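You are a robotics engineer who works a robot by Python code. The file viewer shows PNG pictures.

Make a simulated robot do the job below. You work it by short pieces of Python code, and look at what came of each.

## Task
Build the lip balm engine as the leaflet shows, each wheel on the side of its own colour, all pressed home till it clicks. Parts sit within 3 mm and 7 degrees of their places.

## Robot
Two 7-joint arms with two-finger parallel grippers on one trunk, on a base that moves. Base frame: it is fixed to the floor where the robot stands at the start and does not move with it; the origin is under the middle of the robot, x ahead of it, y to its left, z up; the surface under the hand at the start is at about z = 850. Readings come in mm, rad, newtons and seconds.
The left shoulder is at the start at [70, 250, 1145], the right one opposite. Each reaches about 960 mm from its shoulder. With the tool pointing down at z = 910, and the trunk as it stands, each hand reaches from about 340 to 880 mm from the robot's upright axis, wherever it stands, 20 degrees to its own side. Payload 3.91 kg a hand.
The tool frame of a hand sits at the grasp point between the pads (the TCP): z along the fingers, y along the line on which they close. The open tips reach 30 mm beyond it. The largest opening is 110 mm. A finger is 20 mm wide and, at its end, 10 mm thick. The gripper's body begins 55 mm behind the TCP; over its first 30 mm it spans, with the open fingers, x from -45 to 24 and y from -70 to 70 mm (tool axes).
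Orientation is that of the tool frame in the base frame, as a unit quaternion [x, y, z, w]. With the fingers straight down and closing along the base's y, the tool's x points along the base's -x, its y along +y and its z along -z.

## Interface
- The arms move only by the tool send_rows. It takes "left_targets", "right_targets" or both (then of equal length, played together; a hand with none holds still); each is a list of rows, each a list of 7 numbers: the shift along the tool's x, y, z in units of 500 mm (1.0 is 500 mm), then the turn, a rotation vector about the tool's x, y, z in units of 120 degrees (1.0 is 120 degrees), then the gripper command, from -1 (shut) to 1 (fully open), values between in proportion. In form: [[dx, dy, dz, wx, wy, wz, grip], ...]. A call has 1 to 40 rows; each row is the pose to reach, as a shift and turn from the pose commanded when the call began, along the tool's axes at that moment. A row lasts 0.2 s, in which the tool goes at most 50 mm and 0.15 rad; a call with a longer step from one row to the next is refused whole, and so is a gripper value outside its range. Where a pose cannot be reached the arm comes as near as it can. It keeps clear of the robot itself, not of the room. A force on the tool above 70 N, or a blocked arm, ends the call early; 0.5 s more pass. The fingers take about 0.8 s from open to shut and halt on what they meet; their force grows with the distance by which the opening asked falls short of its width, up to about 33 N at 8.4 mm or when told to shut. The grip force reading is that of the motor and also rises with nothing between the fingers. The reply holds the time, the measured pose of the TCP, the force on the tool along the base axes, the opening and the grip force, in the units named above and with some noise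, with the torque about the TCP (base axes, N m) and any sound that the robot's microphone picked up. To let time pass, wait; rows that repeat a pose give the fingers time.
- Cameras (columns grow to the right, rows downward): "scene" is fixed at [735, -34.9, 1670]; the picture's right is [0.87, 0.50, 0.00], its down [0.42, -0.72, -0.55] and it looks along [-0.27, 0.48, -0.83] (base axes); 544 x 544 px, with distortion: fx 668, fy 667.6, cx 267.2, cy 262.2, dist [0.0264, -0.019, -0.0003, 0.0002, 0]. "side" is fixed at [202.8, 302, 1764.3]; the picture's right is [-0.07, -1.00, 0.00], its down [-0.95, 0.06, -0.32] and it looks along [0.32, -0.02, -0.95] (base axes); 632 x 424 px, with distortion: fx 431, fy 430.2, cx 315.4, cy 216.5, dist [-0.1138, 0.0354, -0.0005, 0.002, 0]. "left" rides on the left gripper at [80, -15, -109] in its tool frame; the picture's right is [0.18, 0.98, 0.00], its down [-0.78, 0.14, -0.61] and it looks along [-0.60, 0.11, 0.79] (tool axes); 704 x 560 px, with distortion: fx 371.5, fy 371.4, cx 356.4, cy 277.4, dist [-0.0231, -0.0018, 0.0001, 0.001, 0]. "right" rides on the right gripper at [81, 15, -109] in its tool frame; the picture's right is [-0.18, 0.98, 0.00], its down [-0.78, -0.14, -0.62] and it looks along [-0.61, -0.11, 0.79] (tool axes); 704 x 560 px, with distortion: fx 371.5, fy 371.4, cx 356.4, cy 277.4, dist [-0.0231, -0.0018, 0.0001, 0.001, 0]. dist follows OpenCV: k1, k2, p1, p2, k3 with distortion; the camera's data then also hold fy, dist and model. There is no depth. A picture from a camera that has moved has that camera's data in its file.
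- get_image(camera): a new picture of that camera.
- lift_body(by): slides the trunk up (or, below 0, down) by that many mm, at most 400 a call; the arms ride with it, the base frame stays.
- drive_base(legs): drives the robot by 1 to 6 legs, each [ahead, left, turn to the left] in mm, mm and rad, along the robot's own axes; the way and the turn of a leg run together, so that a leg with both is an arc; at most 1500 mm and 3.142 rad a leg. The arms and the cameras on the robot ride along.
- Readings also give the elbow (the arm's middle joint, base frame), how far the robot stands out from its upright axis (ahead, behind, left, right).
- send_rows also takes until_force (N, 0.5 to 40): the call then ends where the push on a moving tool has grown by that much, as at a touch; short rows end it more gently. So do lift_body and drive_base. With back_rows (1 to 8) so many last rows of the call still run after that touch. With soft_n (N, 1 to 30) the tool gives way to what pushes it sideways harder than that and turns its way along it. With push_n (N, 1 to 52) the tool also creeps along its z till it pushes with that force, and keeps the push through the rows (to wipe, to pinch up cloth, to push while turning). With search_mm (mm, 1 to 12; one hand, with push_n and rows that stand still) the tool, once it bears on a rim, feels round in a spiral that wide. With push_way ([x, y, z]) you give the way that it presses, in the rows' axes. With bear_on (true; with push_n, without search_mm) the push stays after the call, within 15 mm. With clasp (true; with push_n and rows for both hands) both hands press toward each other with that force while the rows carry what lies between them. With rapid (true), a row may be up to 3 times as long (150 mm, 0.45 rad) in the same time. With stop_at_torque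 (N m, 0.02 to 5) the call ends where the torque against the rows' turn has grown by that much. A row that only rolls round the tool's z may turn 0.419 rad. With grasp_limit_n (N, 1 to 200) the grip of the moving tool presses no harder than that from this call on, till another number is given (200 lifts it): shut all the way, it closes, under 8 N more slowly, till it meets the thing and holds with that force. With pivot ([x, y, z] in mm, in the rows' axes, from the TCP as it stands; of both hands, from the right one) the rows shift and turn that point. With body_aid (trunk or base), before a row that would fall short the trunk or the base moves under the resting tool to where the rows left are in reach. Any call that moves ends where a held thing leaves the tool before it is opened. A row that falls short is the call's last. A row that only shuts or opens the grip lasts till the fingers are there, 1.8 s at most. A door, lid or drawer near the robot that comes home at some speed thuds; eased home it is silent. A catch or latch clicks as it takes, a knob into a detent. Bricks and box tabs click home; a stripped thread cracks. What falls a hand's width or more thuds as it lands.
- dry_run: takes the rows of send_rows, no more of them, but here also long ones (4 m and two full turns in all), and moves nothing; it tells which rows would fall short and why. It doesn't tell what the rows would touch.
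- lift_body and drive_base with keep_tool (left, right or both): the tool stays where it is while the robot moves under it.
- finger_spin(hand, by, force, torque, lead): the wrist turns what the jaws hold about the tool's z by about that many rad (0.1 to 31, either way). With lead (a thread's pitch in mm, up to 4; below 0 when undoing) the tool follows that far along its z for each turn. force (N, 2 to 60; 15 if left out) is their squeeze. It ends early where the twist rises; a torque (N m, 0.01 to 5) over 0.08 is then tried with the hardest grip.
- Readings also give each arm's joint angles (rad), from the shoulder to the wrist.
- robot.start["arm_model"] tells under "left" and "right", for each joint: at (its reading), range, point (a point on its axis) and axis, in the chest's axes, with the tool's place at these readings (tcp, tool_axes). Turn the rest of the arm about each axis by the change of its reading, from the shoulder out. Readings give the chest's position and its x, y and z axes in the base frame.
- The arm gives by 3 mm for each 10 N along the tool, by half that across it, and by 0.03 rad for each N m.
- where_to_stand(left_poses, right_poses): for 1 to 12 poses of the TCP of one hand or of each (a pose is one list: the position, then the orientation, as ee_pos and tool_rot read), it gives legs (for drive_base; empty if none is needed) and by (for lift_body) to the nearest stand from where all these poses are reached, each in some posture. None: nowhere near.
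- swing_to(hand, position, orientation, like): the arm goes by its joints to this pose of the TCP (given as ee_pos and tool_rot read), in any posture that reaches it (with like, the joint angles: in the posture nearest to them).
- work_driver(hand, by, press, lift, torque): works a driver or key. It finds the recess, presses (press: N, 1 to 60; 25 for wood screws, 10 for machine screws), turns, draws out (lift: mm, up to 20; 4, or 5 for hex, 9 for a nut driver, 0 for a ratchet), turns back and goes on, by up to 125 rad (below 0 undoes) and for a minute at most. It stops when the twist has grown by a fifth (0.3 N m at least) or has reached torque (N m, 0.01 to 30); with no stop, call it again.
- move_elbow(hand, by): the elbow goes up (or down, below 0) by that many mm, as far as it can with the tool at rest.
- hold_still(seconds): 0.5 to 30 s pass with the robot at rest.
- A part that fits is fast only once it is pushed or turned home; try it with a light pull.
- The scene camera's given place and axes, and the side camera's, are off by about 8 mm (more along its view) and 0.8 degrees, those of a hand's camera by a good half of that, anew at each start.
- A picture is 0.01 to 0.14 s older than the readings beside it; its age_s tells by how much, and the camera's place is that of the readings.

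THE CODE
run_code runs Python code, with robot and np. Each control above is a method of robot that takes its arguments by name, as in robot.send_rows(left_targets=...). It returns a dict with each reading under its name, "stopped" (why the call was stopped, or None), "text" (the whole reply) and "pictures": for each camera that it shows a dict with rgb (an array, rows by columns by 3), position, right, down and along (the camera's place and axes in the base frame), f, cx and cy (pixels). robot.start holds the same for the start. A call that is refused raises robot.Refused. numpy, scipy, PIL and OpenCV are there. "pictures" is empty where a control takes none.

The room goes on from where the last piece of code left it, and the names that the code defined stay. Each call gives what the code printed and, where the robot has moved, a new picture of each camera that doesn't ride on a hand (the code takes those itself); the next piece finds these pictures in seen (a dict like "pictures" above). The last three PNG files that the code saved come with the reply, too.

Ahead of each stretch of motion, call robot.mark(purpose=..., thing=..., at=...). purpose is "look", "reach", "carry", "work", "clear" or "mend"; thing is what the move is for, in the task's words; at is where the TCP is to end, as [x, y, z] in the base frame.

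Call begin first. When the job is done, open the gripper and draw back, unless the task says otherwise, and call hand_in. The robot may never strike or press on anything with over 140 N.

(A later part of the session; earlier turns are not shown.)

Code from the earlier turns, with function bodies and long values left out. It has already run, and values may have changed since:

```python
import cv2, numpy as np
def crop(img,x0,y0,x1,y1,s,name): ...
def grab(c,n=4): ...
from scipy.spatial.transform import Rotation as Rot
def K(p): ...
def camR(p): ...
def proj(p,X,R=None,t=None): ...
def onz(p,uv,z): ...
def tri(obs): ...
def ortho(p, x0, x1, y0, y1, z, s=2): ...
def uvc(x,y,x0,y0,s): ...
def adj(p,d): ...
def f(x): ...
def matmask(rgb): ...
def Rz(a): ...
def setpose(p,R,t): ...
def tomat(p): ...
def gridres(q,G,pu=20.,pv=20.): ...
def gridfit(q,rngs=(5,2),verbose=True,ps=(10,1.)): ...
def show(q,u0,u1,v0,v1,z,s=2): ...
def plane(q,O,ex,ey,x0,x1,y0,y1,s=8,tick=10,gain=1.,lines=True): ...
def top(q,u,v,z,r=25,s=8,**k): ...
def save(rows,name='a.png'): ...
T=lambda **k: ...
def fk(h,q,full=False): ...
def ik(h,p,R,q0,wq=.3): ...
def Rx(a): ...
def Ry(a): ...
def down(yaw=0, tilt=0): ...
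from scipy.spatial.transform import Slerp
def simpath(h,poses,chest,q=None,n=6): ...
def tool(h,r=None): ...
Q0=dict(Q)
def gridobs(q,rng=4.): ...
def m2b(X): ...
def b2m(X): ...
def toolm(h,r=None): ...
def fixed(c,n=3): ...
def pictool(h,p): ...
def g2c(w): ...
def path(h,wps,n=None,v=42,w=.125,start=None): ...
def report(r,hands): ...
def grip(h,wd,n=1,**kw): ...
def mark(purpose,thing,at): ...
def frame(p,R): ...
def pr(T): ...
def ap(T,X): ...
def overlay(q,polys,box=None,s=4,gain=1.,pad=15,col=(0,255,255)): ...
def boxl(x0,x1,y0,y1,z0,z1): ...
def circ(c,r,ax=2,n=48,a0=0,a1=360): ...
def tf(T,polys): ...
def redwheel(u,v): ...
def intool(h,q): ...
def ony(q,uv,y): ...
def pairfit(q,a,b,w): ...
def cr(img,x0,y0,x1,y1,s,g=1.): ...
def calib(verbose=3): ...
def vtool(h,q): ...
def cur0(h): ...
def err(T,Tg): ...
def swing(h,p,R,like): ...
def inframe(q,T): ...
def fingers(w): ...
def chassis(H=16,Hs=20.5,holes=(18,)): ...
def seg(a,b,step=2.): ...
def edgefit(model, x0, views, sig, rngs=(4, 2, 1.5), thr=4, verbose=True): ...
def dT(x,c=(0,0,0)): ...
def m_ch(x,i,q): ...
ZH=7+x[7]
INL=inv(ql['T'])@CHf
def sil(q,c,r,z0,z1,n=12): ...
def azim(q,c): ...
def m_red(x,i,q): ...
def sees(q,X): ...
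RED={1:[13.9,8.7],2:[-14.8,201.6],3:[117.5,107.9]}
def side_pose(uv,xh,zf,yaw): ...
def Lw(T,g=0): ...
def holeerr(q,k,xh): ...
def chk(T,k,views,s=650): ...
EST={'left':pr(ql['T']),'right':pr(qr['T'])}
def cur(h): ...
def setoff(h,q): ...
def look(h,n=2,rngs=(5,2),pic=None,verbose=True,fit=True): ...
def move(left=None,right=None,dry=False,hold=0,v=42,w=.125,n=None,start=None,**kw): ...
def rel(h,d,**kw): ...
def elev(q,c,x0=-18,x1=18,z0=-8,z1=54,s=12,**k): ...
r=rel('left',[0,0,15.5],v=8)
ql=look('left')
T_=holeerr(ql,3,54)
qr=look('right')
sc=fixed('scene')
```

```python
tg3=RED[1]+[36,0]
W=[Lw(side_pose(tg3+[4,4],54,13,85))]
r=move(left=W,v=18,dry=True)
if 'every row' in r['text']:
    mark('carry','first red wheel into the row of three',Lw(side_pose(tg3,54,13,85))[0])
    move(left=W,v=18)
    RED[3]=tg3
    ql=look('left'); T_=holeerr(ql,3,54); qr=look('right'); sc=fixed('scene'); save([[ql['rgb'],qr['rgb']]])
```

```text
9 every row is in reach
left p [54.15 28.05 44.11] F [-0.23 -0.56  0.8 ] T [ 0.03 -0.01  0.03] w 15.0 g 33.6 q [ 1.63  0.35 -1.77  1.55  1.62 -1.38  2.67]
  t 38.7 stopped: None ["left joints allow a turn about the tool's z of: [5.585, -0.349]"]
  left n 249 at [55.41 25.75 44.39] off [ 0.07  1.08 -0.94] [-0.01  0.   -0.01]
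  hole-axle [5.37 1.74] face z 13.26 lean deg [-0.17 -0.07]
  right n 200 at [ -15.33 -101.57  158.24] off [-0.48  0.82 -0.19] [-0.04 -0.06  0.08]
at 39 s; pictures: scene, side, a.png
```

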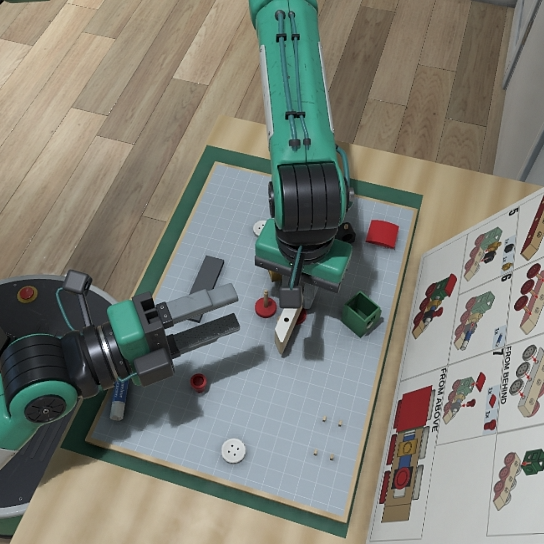

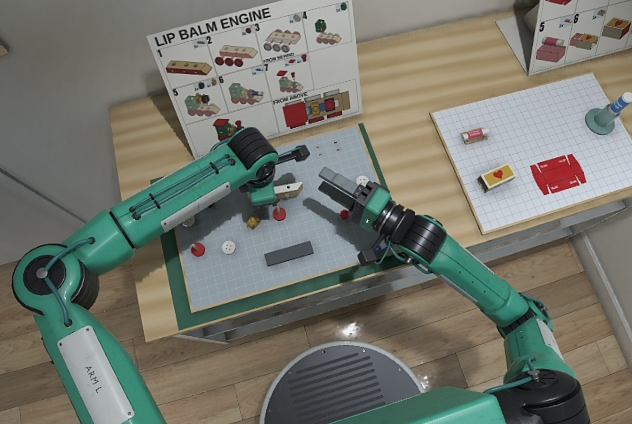

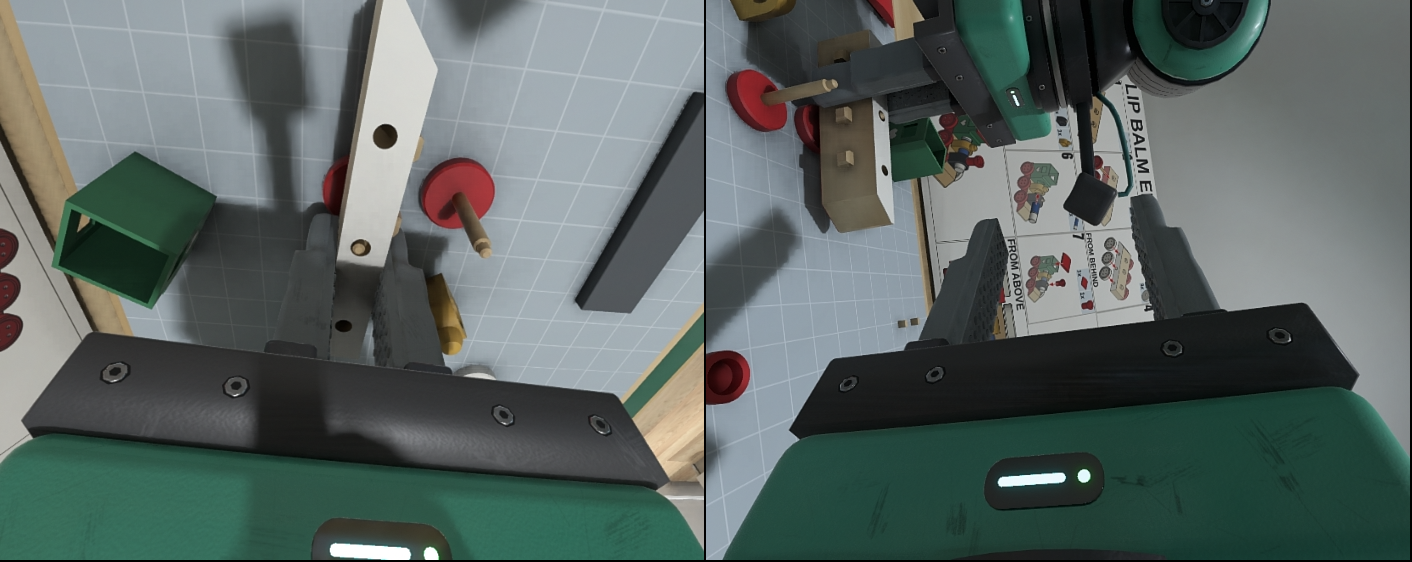

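```python
move(left=[Lw(side_pose(tg3+[-.2,.3],54,13,85))],n=3)
ql=look('left'); T_=holeerr(ql,3,54); qr=look('right'); sc=fixed('scene')
print(edgefit(m_red,[*RED[1],0,0,0],[ql,qr,sc],[2,2,.3,.3,.5],rngs=(2,1.5)))
save([[top(q,*tg3,7.5,20,10) for q in (ql,qr,sc)]])
```

```text
left p [49.95 24.35 44.11] F [-0.03  0.31 -0.5 ] T [0.02 0.01 0.01] w 15.0 g 32.9 q [ 1.63  0.36 -1.77  1.57  1.63 -1.39  2.68]
  t 39.8 stopped: None ["left joints allow a turn about the tool's z of: [5.585, -0.349]"]
  left n 255 at [49.39 24.73 44.08] off [ 1.12  0.5  -0.37] [ 0.06 -0.17  0.01]
  hole-axle [-0.84  0.65] face z 12.98 lean deg [0.15 0.04]
  right n 201 at [ -15.4  -101.64  158.31] off [-0.46  0.73 -0.25] [-0.03 -0.07  0.08]
fit [13.78  8.58  0.02 -0.07 -0.05] [(76, 0.19), (76, 0.14), (73, 0.36)]
[13.78  8.58  0.02 -0.07 -0.05]
at 40 s; pictures: scene, side, a.png
```

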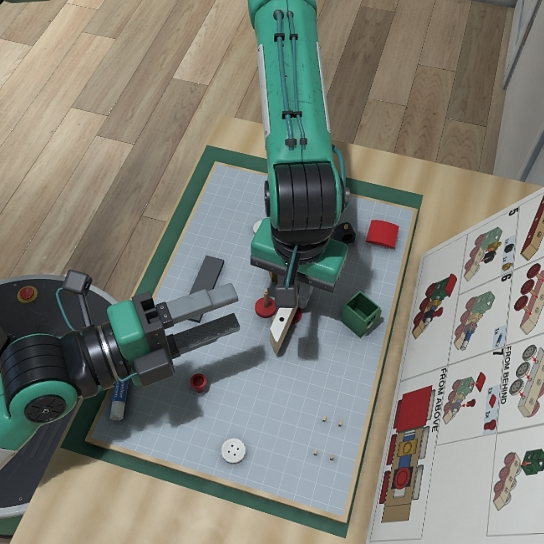

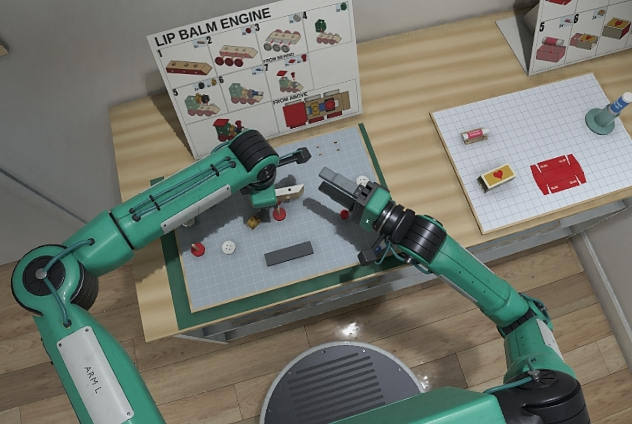

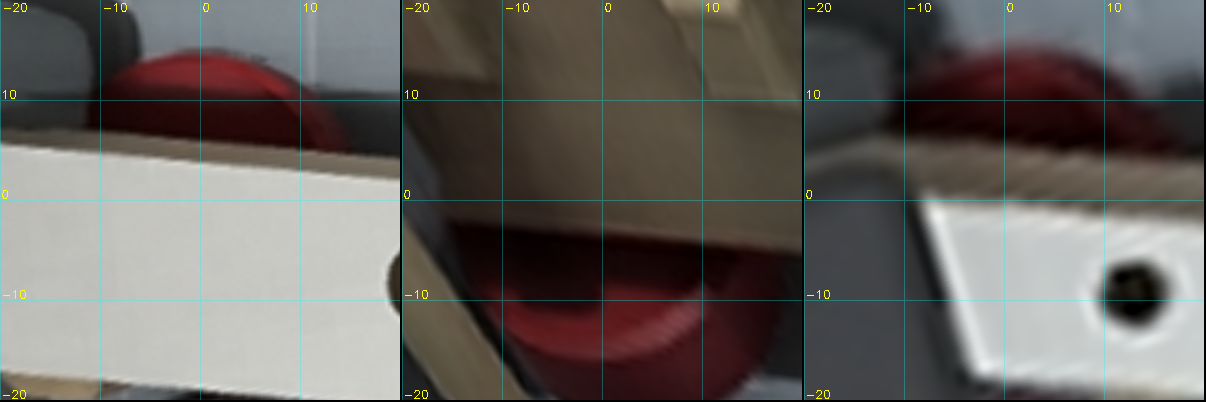

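```python
mark('clear','first red wheel',Lw(side_pose(tg3,54,58,85))[0])
move(left=[Lw(side_pose(tg3+[0,.6],54,22,85)),Lw(side_pose(tg3+[0,.6],54,58,85))],v=12)
W=[Lw(side_pose(tg3+[-3,15],54,72,85)),Lw(side_pose(RED[2]+[3,-10],54,68,75)),Lw(side_pose(RED[2],54,55,75))]
mark('reach','third red wheel, with the chassis',W[-1][0])
move(left=W,v=35)
ql=look('left'); T_=holeerr(ql,2,54); qr=look('right'); sc=fixed('scene')
for k in (1,3): RED[k]=edgefit(m_red,[*RED[k],0,0,0],[qr,sc],[2,2,.1,.1,.2],rngs=(2,1.5))[:2]
print(RED,np.linalg.norm(RED[3]-RED[1]))
chk(T_,2,[ql,sc])
```

```text
left p [50.15 24.65 89.11] F [0.13 1.   0.4 ] T [-0.02  0.03 -0.03] w 15.0 g 33.1 q [ 1.68  0.36 -1.73  1.58  1.67 -1.45  2.68]
  t 41.2 stopped: None ["left joints allow a turn about the tool's z of: [5.585, -0.349]"]
left p [-11.8  216.81  86.11] F [ 0.01 -0.41  0.  ] T [0.01 0.02 0.01] w 15.0 g 32.6 q [ 1.71  0.86 -1.77  1.94  1.62 -1.45  2.37]
  t 44.0 stopped: None ["left joints allow a turn about the tool's z of: [5.236, -0.524]"]
  left n 153 at [-12.91 216.28  85.02] off [ 0.13  0.87 -1.23] [-0.03 -0.07  0.04]
  hole-axle [-1.03 -0.6 ] face z 53.93 lean deg [-0.07  0.1 ]
  right n 347 at [ -15.45 -100.79  158.45] off [-1.16  0.45 -1.04] [0.03 0.01 0.19]
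fit [13.87  8.69 -0.04 -0.03 -0.21] [(78, 0.11), (77, 0.13)]
fit [49.41  8.89 -0.02 -0.11 -0.07] [(78, 0.1), (76, 0.1)]
{1: array([13.87,  8.69]), 2: array([-14.81, 201.69]), 3: array([49.41,  8.89])} 35.54466820034823
at 44 s; pictures: scene, side, a.png
```

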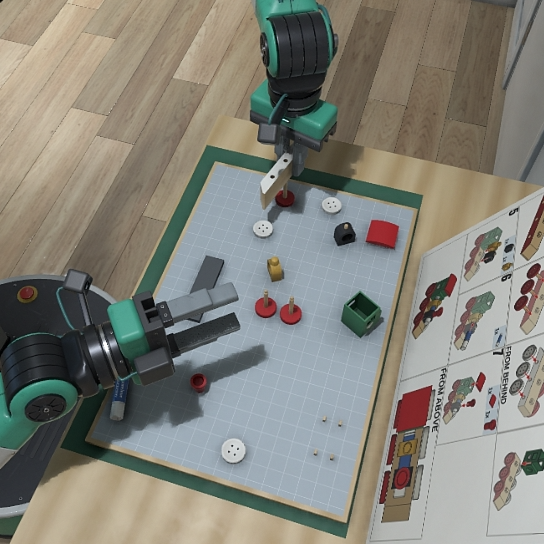

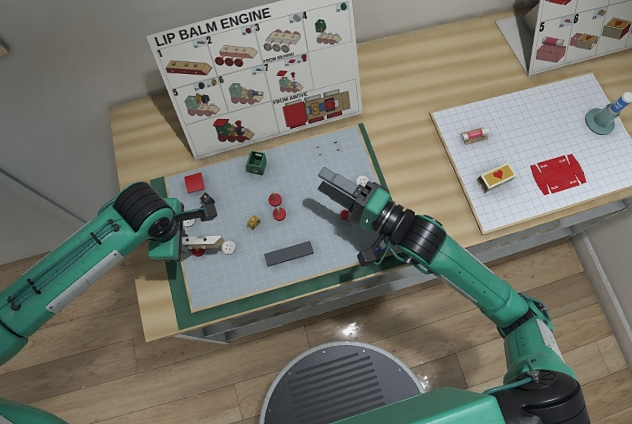

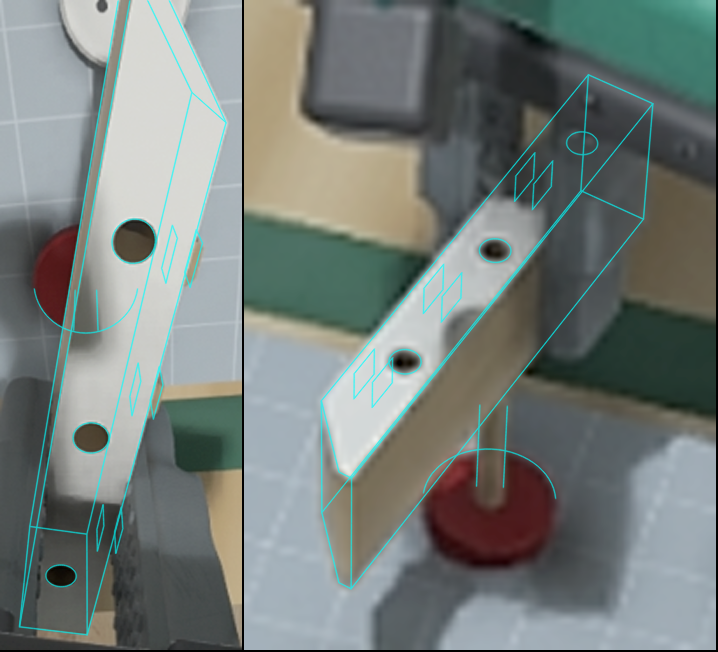

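```python
mark('reach','third red wheel, with the chassis',Lw(side_pose(RED[2],54,13,75))[0])
r=move(left=[Lw(side_pose(RED[2],54,51,75)),Lw(side_pose(RED[2],54,39,75))],v=2.8,until_force=4)
ql=look('left'); T_=holeerr(ql,2,54)
if not r['stopped'] and r['left_ft_force'][2]<2:
    r=move(left=[Lw(side_pose(RED[2],54,13,75))],v=6,until_force=6)
    ql=look('left'); T_=holeerr(ql,2,54)
sc=fixed('scene'); chk(T_,2,[ql,sc])
WH={'A':np.array([35.,-193.76]),'B':np.array([-29.08,135.3]),'C':np.array([57.8,208.84])}
e=(RED[1]-RED[3])/np.linalg.norm(RED[1]-RED[3]); tg2=RED[1]+36.2*e
W=[Lw(side_pose(uv,54,13,yw)) for uv,yw in (([-66,168],80),([-66,112],85),([-33,66],88),(tg2+[-4,4],88))]
Rr=[([*WH['A'],110],down(0),50)]
move(left=W,right=Rr,v=18,dry=True); move(right=Rr,dry=True)
```

```text
left p [ -9.37 218.89  77.77] F [-1.05 -0.99  0.9 ] T [0.01 0.01 0.01] w 15.0 g 33.0 q [ 1.69  0.86 -1.77  1.93  1.61 -1.44  2.35]
  t 46.0 stopped: stopped in row 7 (left hand): the force on the tool changed by as much as was asked; the commanded pose now lies on the row's line, as far along as the tool got ["left joints allow a turn about the tool's z of: [5.236, -0.524]", "stopped in row 7 (left hand): the force on the tool changed by as much as was asked; the commanded pose now lies on the row's line, as far along as the tool got"]
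  left n 148 at [-10.5  217.6   76.29] off [ 0.54  1.23 -0.42] [ 0.02 -0.02  0.03]
  hole-axle [1.22 0.71] face z 45.22 lean deg [0.   0.16]
17 every row is in reach
17 every row is in reach
at 46 s; pictures: scene, side, a.png
```

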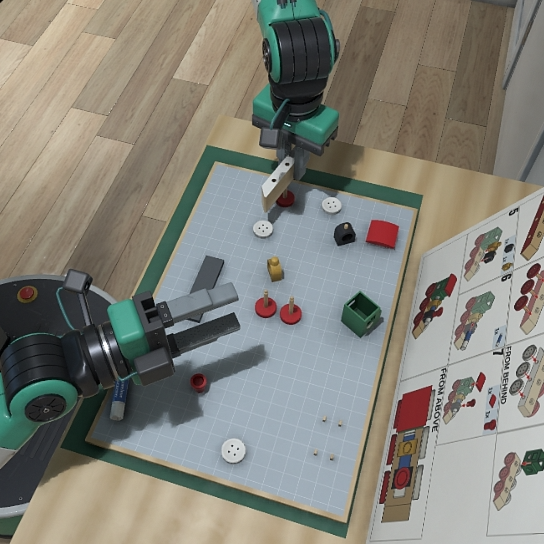

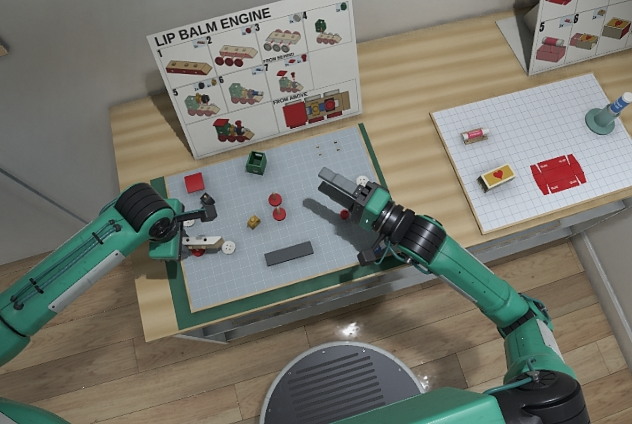

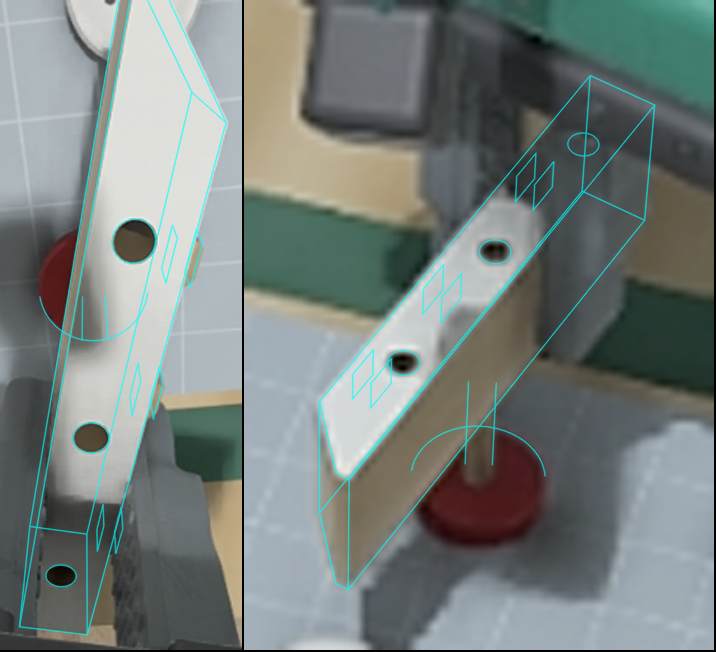

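```python
r=move(left=[Lw(side_pose(RED[2]+[.2,.1],54,45.5,75))],n=2,hold=1)
ql=look('left'); T_=holeerr(ql,2,54)
d_=ap(T_,[54,-18,ZH])[:2]-RED[2]
if np.linalg.norm(d_)<.6:
    r=rel('left',[0,0,-32.5],v=4,until_force=5)
    ql=look('left'); T_=holeerr(ql,2,54)
```

```text
left p [-11.6  216.91  76.61] F [-0.11  0.43  0.8 ] T [0.01 0.01 0.03] w 15.0 g 33.2 q [ 1.7   0.86 -1.77  1.93  1.61 -1.44  2.37]
  t 46.6 stopped: None ["left joints allow a turn about the tool's z of: [5.236, -0.524]"]
  left n 149 at [-12.36 216.87  76.9 ] off [-0.03  0.36  0.34] [-0.    0.03  0.02]
  hole-axle [-0.58  0.2 ] face z 45.72 lean deg [ 0.14 -0.29]
at 47 s; pictures: scene, side
```

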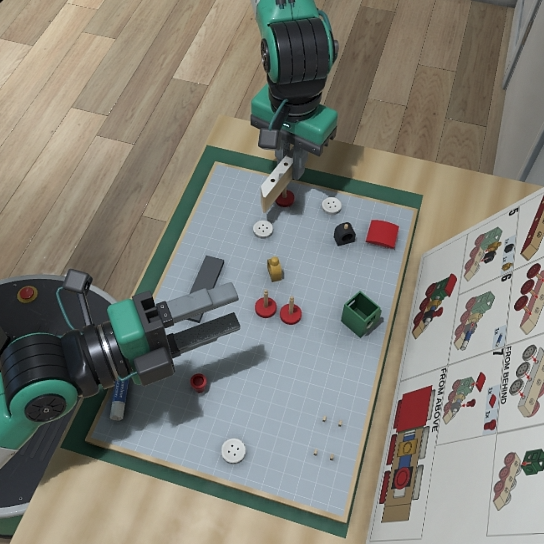

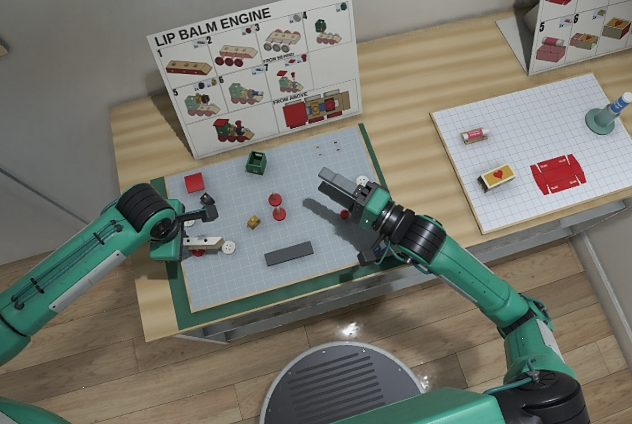

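```python
ql=look('left'); T_=holeerr(ql,2,54)
p,R=cur('left')
r=move(left=[(p+[.3,-.1,-.5],R),(p+[.3,-.1,-8],R)],v=2,until_force=4)
ql=look('left'); T_=holeerr(ql,2,54)
if not r['stopped'] and ap(T_,[54,-18,ZH])[2]<41:
    r=rel('left',[0,0,13-ap(T_,[54,-18,ZH])[2]],v=7,until_force=6)
    ql=look('left'); T_=holeerr(ql,2,54)
```

```text
left n 149 at [-12.36 216.87  76.9 ] off [-0.03  0.37  0.34] [-0.01  0.03  0.02]
  hole-axle [-0.58  0.21] face z 45.72 lean deg [ 0.14 -0.29]
left p [-11.53 218.87  77.77] F [-0.   0.   0.3] T [-0.01 -0.04  0.  ] w 15.0 g 33.5 q [ 1.69  0.86 -1.77  1.93  1.61 -1.44  2.37]
  t 48.0 stopped: stopped in row 4 (left hand): the force on the tool changed by as much as was asked; the commanded pose now lies on the row's line, as far along as the tool got ["left joints allow a turn about the tool's z of: [5.236, -0.524]", "stopped in row 4 (left hand): the force on the tool changed by as much as was asked; the commanded pose now lies on the row's line, as far along as the tool got"]
  left n 151 at [-11.64 216.72  75.94] off [ 0.4   0.65 -1.03] [-0.04 -0.03  0.12]
  hole-axle [0.1  0.08] face z 44.75 lean deg [ 0.21 -0.34]
at 48 s; pictures: scene, side
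```

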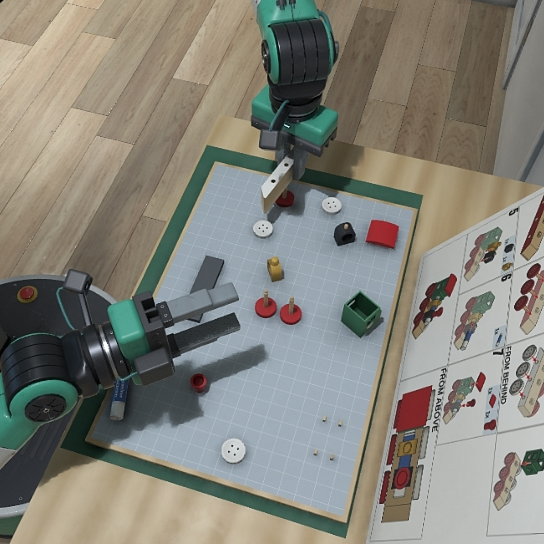

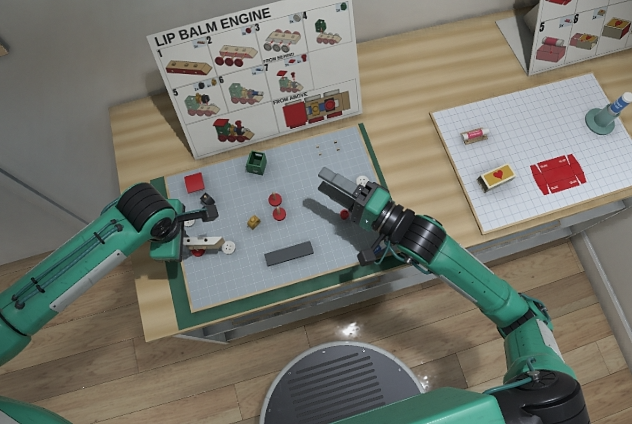

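```python
sc=fixed('scene',4); sd=fixed('side',4); qr=look('right')
save([[top(q,*RED[2],7.3,20,9,tick=5,gain=1.5) for q in (ql,sc,Q0['scene'],qr)],[top(q,*RED[2],.7,20,9,tick=5,gain=1.5) for q in (ql,sc,Q0['scene'],sd)]])
```

```text
right n 344 at [ -15.38 -100.86  158.39] off [-1.17  0.51 -1.08] [0.03 0.   0.19]
at 48 s; pictures: a.png
```

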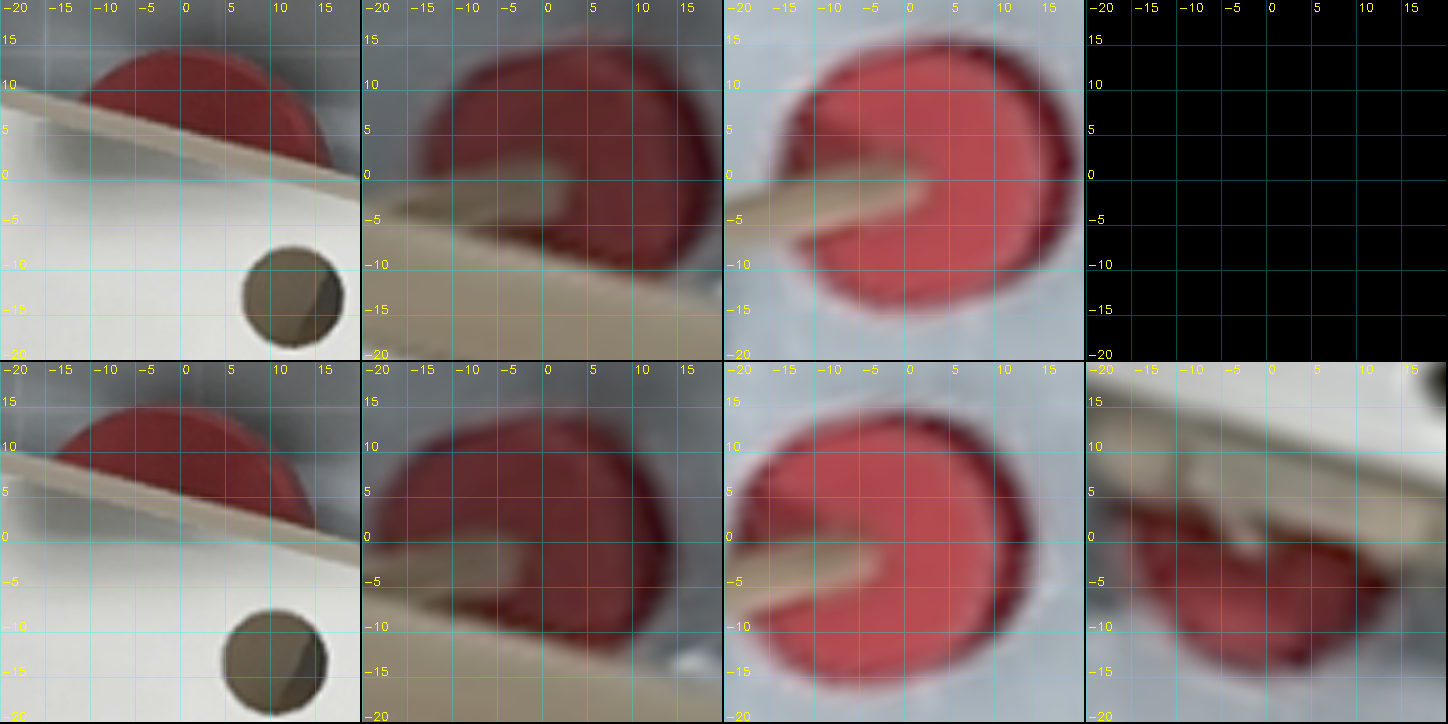

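```python
def m_r2(x,i,q):
    c=x[:2]; r=14.95+x[2]; zb=.6+x[3]
    if i==0: return [circ([*c,7.3],r,2,20,0,42),circ([*c,zb],r,2,24,-78,-25)]
    if i==1: return [circ([*c,zb],r,2,24,-135,-5),circ([*c,7.3],r,2,16,25,95)]+sil(q,c,3,10,24,10)
    if i==2: c=x[4:6]; return [circ([*c,zb],r,2,24,-135,-5),circ([*c,7.3],r,2,16,25,95)]+sil(q,c,3,10,24,10)
x=edgefit(m_r2,[*RED[2],0,0,*RED[2]],[ql,sc,Q0['scene']],[1,1,.05,.3,1,1],rngs=(2,1.5))
x2=edgefit(m_r2,[*RED[2],0,0,*RED[2]],[ql],[1,1,.02,.05,1,1],rngs=(2,1.5))
T_=ql['T']@INL
def m_chl(x,i,q):
    holes=[circ([54+k*36,18,7],3.3,1,24) for k in (-1,0,1)]
    o=holes+[seg([55,18,0],[115,18,0]),seg([70,-18,0],[115,-18,0]),seg([68,18,16],[106,18,16])]
    return tf(T_@dT(x,(54,-18,7)),o)
xc=edgefit(m_chl,np.zeros(6),[ql],[1,1,1,.1,1,.3])
save([[overlay(ql,m_r2(x,0,ql)+tf(T_,[circ([90,-18,ZH],3.3,1),circ([90,18,ZH],3.3,1),circ([54,18,ZH],3.3,1)]),s=800,gain=1.7),overlay(sc,m_r2(x,1,sc),s=600,gain=1.6,pad=5)]])
```

```text
fit [-14.97 201.23  -0.16   0.6  -14.88 201.46] [(45, 0.08), (59, 0.11), (61, 0.07)]
fit [-15.23 201.44  -0.     0.   -14.81 201.69] [(45, 0.12)]
fit [ 0.25  0.26  0.01  0.09 -0.13  0.18] [(149, 0.1)]
at 48 s; pictures: a.png
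```

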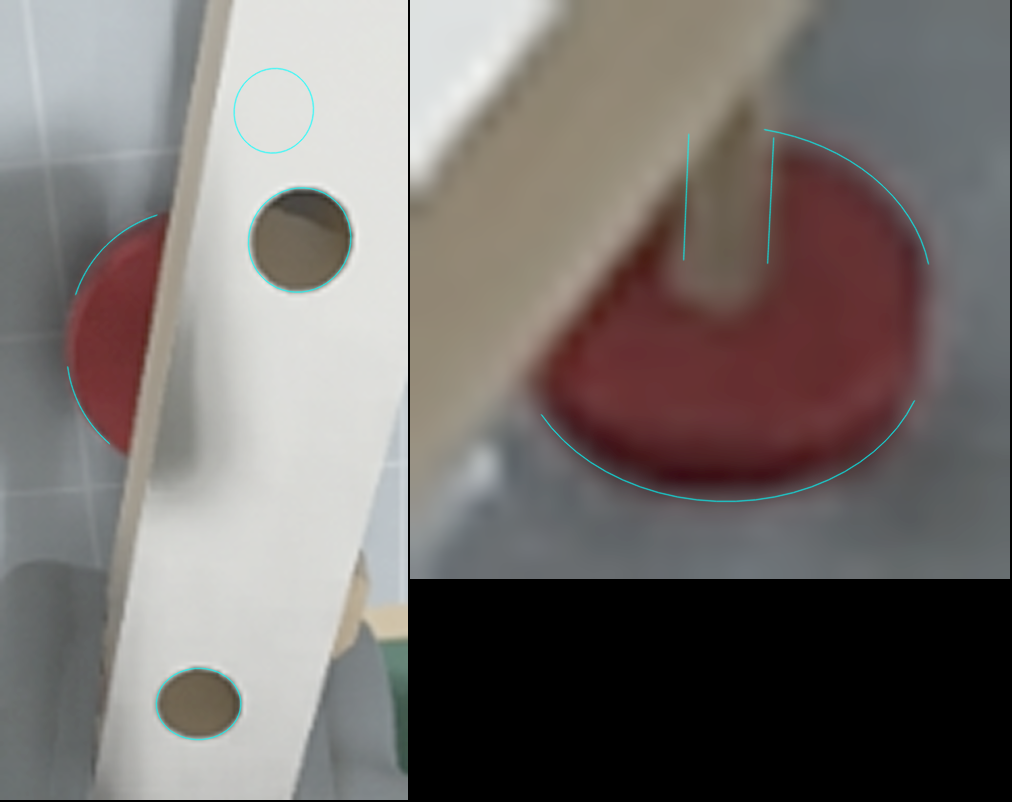

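```python
INL=INL@dT(xc*[1,1,1,0,0,1],(54,-18,7)); RED[2]=np.array([-15.0,201.27]); T_=holeerr(ql,2,54)
p,R=cur('left')
r=move(left=[(p+[-.15,-.35,.2],R)],n=1)
ql=look('left'); T_=holeerr(ql,2,54)
r=rel('left',[0,0,-5],v=1.3,until_force=4)
ql=look('left'); T_=holeerr(ql,2,54)
if not r['stopped'] and ap(T_,[54,-18,ZH])[2]<42:
    r=rel('left',[0,0,13-ap(T_,[54,-18,ZH])[2]],v=7,until_force=6)
    ql=look('left'); T_=holeerr(ql,2,54)
```

```text
hole-axle [0.21 0.26] face z 45.02 lean deg [ 0.25 -0.17]
left p [-11.79 216.37  76.14] F [-0.22 -0.05  0.5 ] T [ 0.02 -0.03  0.01] w 15.0 g 33.1 q [ 1.69  0.86 -1.77  1.93  1.61 -1.44  2.37]
  t 48.5 stopped: None ["left joints allow a turn about the tool's z of: [5.236, -0.524]"]
  left n 149 at [-12.7  216.38  76.18] off [ 0.88 -0.2  -1.13] [-0.09 -0.02  0.  ]
  hole-axle [-0.83 -0.09] face z 45.25 lean deg [ 0.2  -0.15]
left p [-12.7  216.38  71.18] F [-0.7  -0.35 -0.2 ] T [0.04 0.02 0.01] w 15.0 g 33.5 q [ 1.68  0.86 -1.77  1.93  1.6  -1.44  2.37]
  t 50.1 stopped: None ["left joints allow a turn about the tool's z of: [5.236, -0.524]"]
  left n 153 at [-11.97 215.86  70.76] off [ 0.2   0.44 -0.33] [-0.01 -0.11 -0.01]
  hole-axle [-0.09 -0.62] face z 39.84 lean deg [ 0.22 -0.14]
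left p [-11.97 215.86  43.92] F [ 0.06  0.7  -0.  ] T [0.03 0.04 0.03] w 15.0 g 32.7 q [ 1.64  0.85 -1.79  1.92  1.56 -1.4   2.38]
  t 51.8 stopped: None ["left joints allow a turn about the tool's z of: [5.236, -0.524]"]
  left n 141 at [-11.69 215.52  44.59] off [0.14 1.01 0.49] [-0.08 -0.12  0.01]
  hole-axle [ 0.19 -0.97] face z 13.67 lean deg [ 0.21 -0.12]
at 52 s; pictures: scene, side
```

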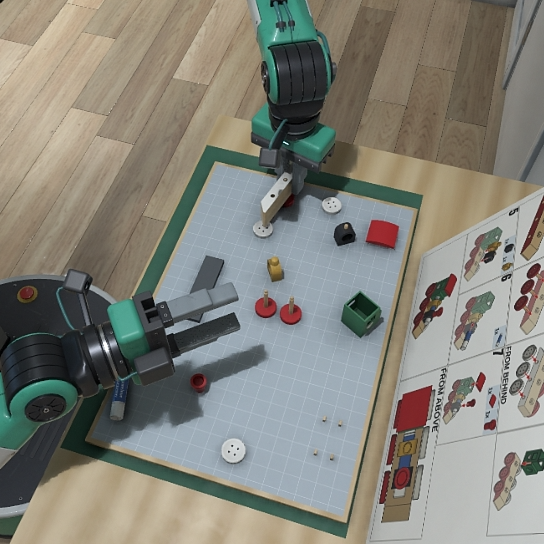

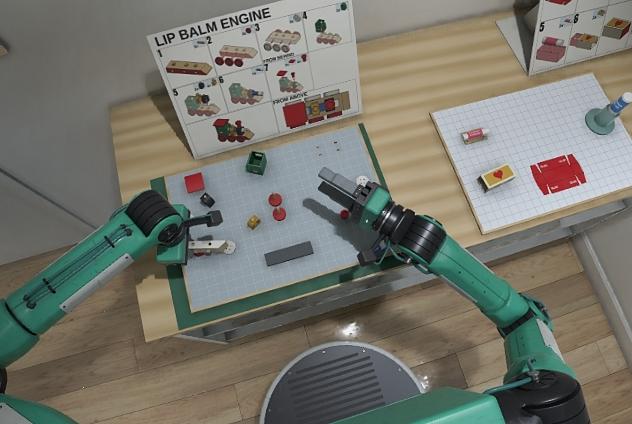

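```python
W=[Lw(side_pose(uv,54,13,yw)) for uv,yw in (([-66,168],80),([-66,112],85),([-33,66],88),(tg2+[-4,5],88))]
Rr=[([-5,-190,158],cur('right')[1],50)]
r=move(left=W,right=Rr,v=18,dry=True)
if 'every row' in r['text']:
    mark('carry','third red wheel into the row of three',Lw(side_pose(tg2,54,13,88))[0])
    move(left=W,right=Rr,v=18); cmd=cur('left')
    RED[2]=tg2
    ql=look('left'); T_=holeerr(ql,2,54); save([[ql['rgb']]])
```

```text
15 every row is in reach
left p [-26.78  29.05  43.9 ] F [0.17 1.19 1.1 ] T [ 0.06 -0.01 -0.02] w 15.0 g 32.8 q [ 1.62  0.43 -1.76  1.83  1.57 -1.39  2.92]
right p [  -5. -190.  158.] F [ 0.42 -0.4   0.1 ] T [-0.01 -0.01  0.02] w 50.5 g 0.1 q [ 0.21  0.8  -0.34  2.28 -2.41  0.44 -1.38]
  t 55.9 stopped: None ["left joints allow a turn about the tool's z of: [5.76, 0.0]", "right joints allow a turn about the tool's z of: [3.491, -2.094]"]
  left n 218 at [-25.78  29.45  43.1 ] off [ 1.19 -0.71  0.89] [-0.07 -0.14  0.02]
  hole-axle [-3.06  5.36] face z 12.22 lean deg [0.02 0.07]
at 56 s; pictures: scene, side, a.png
```

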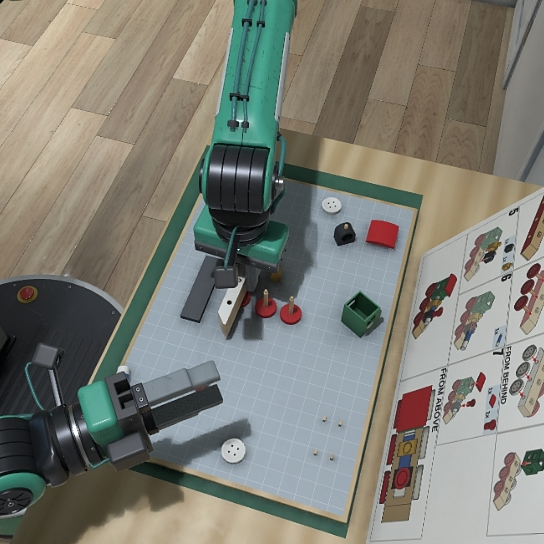

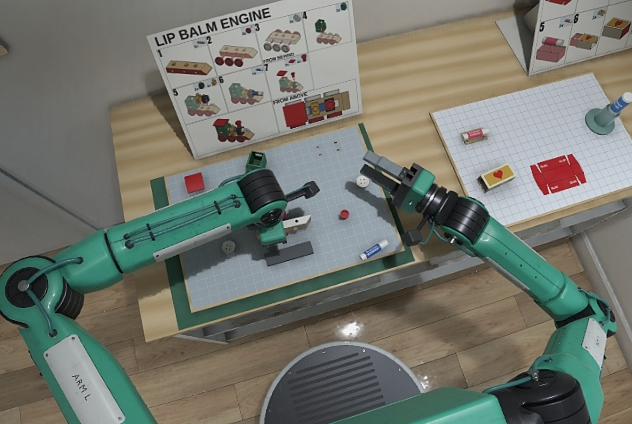

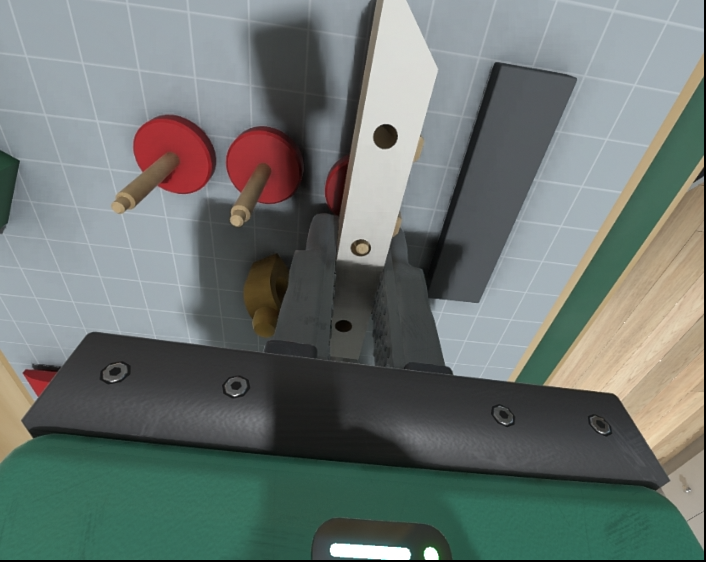

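```python
sc=fixed('scene')
def m_red(x,i,q):
    a=azim(q,x); return sil(q,x[:2],3+x[2],12,41,25)+[circ([x[0],x[1],7.2+x[4]],14.85+x[3],2,30,a-85,a+85),circ([x[0],x[1],1.],14.85+x[3],2,24,a+100,a+260)]
for k in (1,3): RED[k]=edgefit(m_red,[*RED[k],0,0,0],[ql,sc],[2,2,.1,.1,.2],rngs=(2,1.5))[:2]
print(RED,np.linalg.norm(RED[3]-RED[1]))
e=(RED[1]-RED[3])/np.linalg.norm(RED[1]-RED[3]); tg2=(RED[1]+RED[3])/2+54*e; RED[2]=tg2
def blend(h,cmd,g=.6):
    p,R=EST[h]; EST[h]=(cmd[0]+g*(p-cmd[0]),Slerp([0,1],Rot.from_matrix([cmd[1],R]))(g).as_matrix())
blend('left',cmd)
move(left=[Lw(side_pose(tg2+[.1,-.1],54,13,88))],n=3); cmd=cur('left')
ql=look('left'); T_=holeerr(ql,2,54)
save([[overlay(ql,sum([m_red([*RED[k],0,0,0],0,ql)+[circ([*RED[k],49.3],2.)] for k in RED],[]),s=1300,gain=1.5)]])
```

```text
fit [13.82  8.59 -0.02  0.06 -0.05] [(98, 0.12), (100, 0.12)]
fit [49.44  8.88  0.03  0.07 -0.17] [(101, 0.11), (104, 0.1)]
{1: array([13.82,  8.59]), 2: array([-22.33,   8.48]), 3: array([49.44,  8.88])} 35.62541129305416
left p [-22.72  23.75  43.9 ] F [-0.19 -0.37  0.4 ] T [ 0.01 -0.02  0.  ] w 15.0 g 32.7 q [ 1.62  0.41 -1.76  1.81  1.57 -1.4   2.92]
  t 56.7 stopped: None ["left joints allow a turn about the tool's z of: [5.76, 0.0]"]
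  left n 238 at [-23.05  23.09  44.19] off [ 0.86  0.29 -0.85] [-0.03 -0.02  0.05]
  hole-axle [-0.3  -0.79] face z 13.31 lean deg [0.03 0.06]
at 57 s; pictures: scene, side, a.png
```

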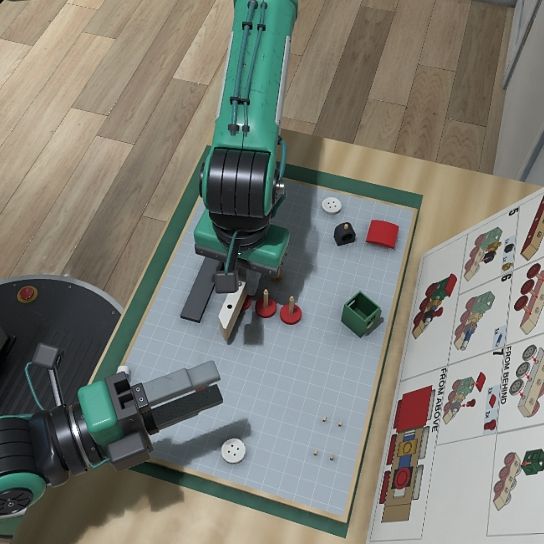

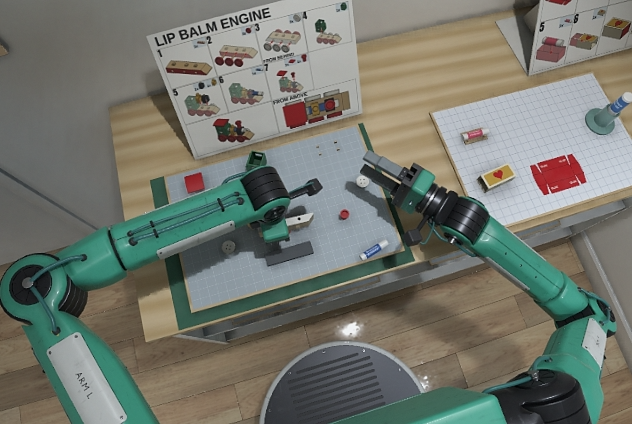

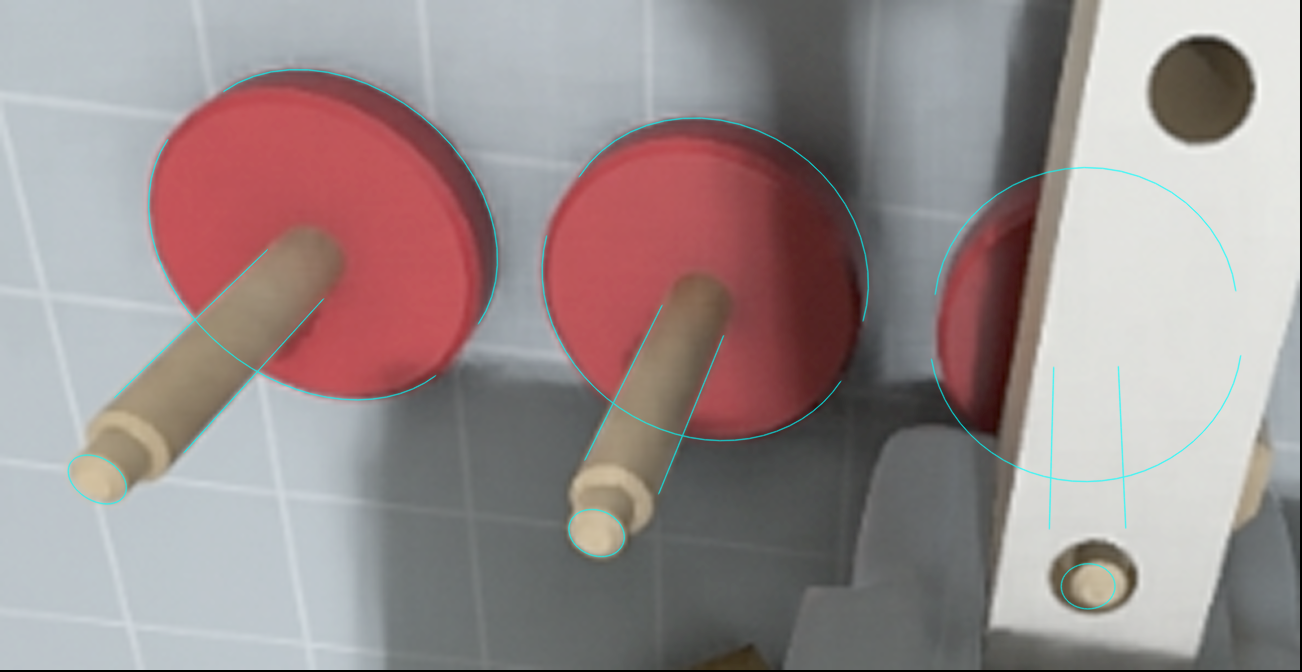

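```python
mark('clear','third red wheel',Lw(side_pose(tg2,54,56,88))[0])
rel('left',[.4,.35,18],v=8)
ql=look('left'); T_=holeerr(ql,2,54); sc=fixed('scene',4)
def m_r2(x,i,q):
    c=x[:2]; r=14.9
    if i==0: return [circ([*c,7.1],r,2,20,12,48),circ([*c,1],r,2,24,-62,-15)]
    if i==1: return [circ([*c,1],r,2,24,-120,-5),circ([*c,7.1],r,2,16,25,70)]
x=edgefit(m_r2,[*RED[2]],[ql,sc],[1,1],rngs=(2,1.5)); print(x-tg2)
save([[overlay(q,m_r2(x,i,q),s=600,gain=1.6) for i,q in enumerate([ql,sc])]])
```

```text
left p [-22.65  23.44  62.19] F [-0.66  0.25 -0.1 ] T [-0.01  0.02 -0.  ] w 15.0 g 33.8 q [ 1.64  0.42 -1.74  1.81  1.6  -1.42  2.91]
  t 58.0 stopped: None ["left joints allow a turn about the tool's z of: [5.76, 0.0]"]
  left n 275 at [-22.05  24.84  62.78] off [ 1.47  0.04 -0.48] [-0.22 -0.08  0.05]
  hole-axle [0.71 0.95] face z 31.9 lean deg [-0.01  0.08]
fit [-22.74   8.37] [(41, 0.12), (37, 0.2)]
[-0.37  0.09]
at 58 s; pictures: scene, side, a.png
```

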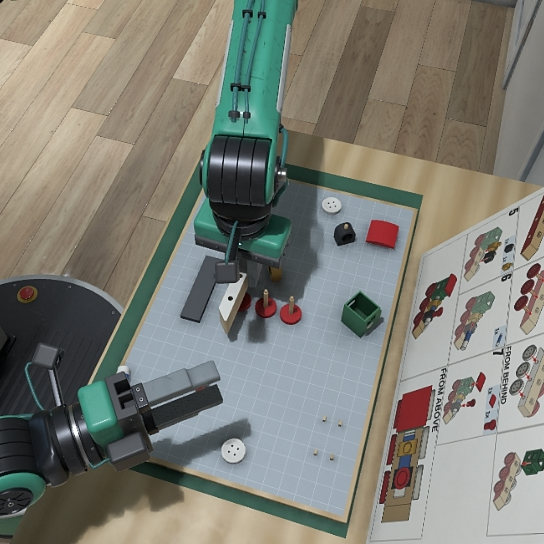

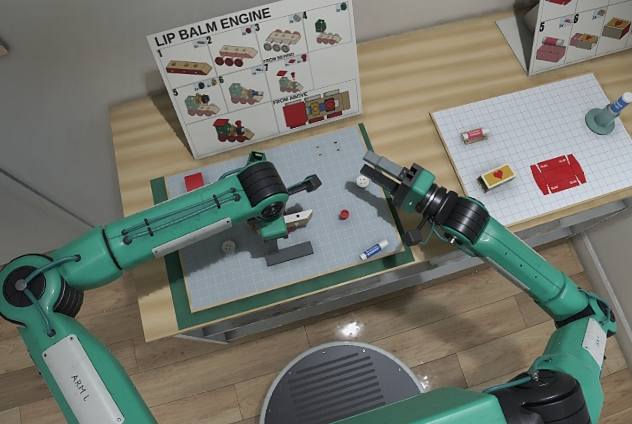

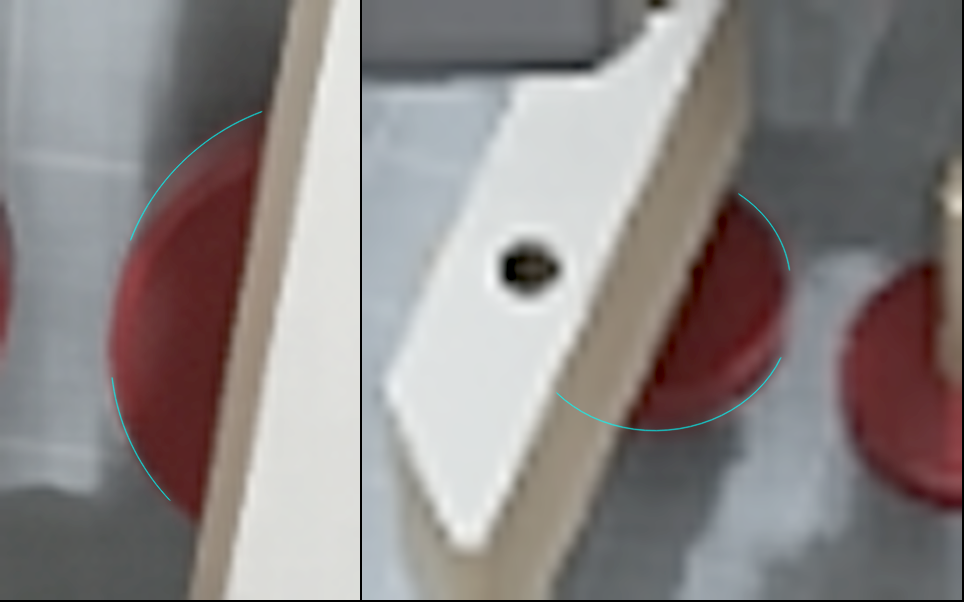

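```python
RED[2]=x.copy()
rel('left',[-.2,-.5,26],v=10); cmd=cur('left')
YAW=np.degrees(np.arctan2(-e[1],-e[0]))
def row_pose(zf,d=(0,0),pitch=2.):
    c=(RED[1]+RED[2]+RED[3])/3
    return side_pose(c+d,54,zf,YAW)@dT([0,0,0,0,0,pitch],(54,-18,ZH))
def rowerr(q):
    T=q['T']@INL
    o=np.array([ap(T,[xh,-18,ZH])-[*RED[k],44.4] for k,xh in ((3,18),(1,54),(2,90))]); print('  rear/mid/front',o[0],o[1],o[2],'lean',np.degrees(T[:2,1])); return T,o
mark('carry','chassis onto the three red wheels',Lw(row_pose(8,pitch=0))[0])
move(left=[Lw(row_pose(62)),Lw(row_pose(56))],v=5,w=.14); cmd=cur('left')
ql=look('left'); sc=fixed('scene',5); sd=fixed('side',3); T_,o=rowerr(ql)
def m_r3(x,i,q):
    c=x[:2]; r=14.9
    if i==0: 
        a=azim(q,x); pts=circ([*c,1],r,2,30,-135,-45); d=pts[:,:2]-c
        return [circ([*c,7.1],r,2,20,-85,-45)]
    if i==1: return [circ([*c,1],r,2,24,-150,5)]+sil(q,c,3,11,30,14)
for k in RED: print(k,edgefit(m_r3,[*RED[k]],[ql,sc],[1,1],rngs=(2,1.5))-RED[k])
save([[overlay(q,sum([m_red([*RED[k],0,0,0],0,q) for k in RED],[])+tf(T_,chassis()),s=900,gain=1.4) for q in (ql,sc)]])
```

```text
left p [-22.25  24.34  88.78] F [-0.29  0.07 -0.6 ] T [0.03 0.03 0.02] w 15.0 g 32.9 q [ 1.67  0.42 -1.71  1.82  1.63 -1.45  2.91]
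  t 59.3 stopped: None ["left joints allow a turn about the tool's z of: [5.76, 0.0]"]
left p [30.11  9.74 86.34] F [-0.07 -1.21 -0.5 ] T [ 0.01 -0.02  0.02] w 15.0 g 32.7 q [ 1.62  0.35 -1.66  1.6   1.65 -1.51  1.25]
  t 62.4 stopped: None ["left joints allow a turn about the tool's z of: [4.189, -1.745]"]
  left n 572 at [28.51 10.92 86.35] off [ 1.3  -1.74 -0.11] [-0.15 -0.01  0.07]
  rear/mid/front [-1.67  1.28 10.29] [-2.02  1.34 11.67] [-1.43  1.31 13.05] lean [ 2.2  -0.17]
fit [13.79  8.61] [(21, 0.1), (49, 0.11)]
1 [-0.02  0.03]
fit [-22.83   8.27] [(21, 0.06), (53, 0.07)]
2 [-0.09 -0.1 ]
fit [49.5   8.65] [0, (53, 0.1)]
3 [ 0.06 -0.24]
at 62 s; pictures: scene, side, a.png
```

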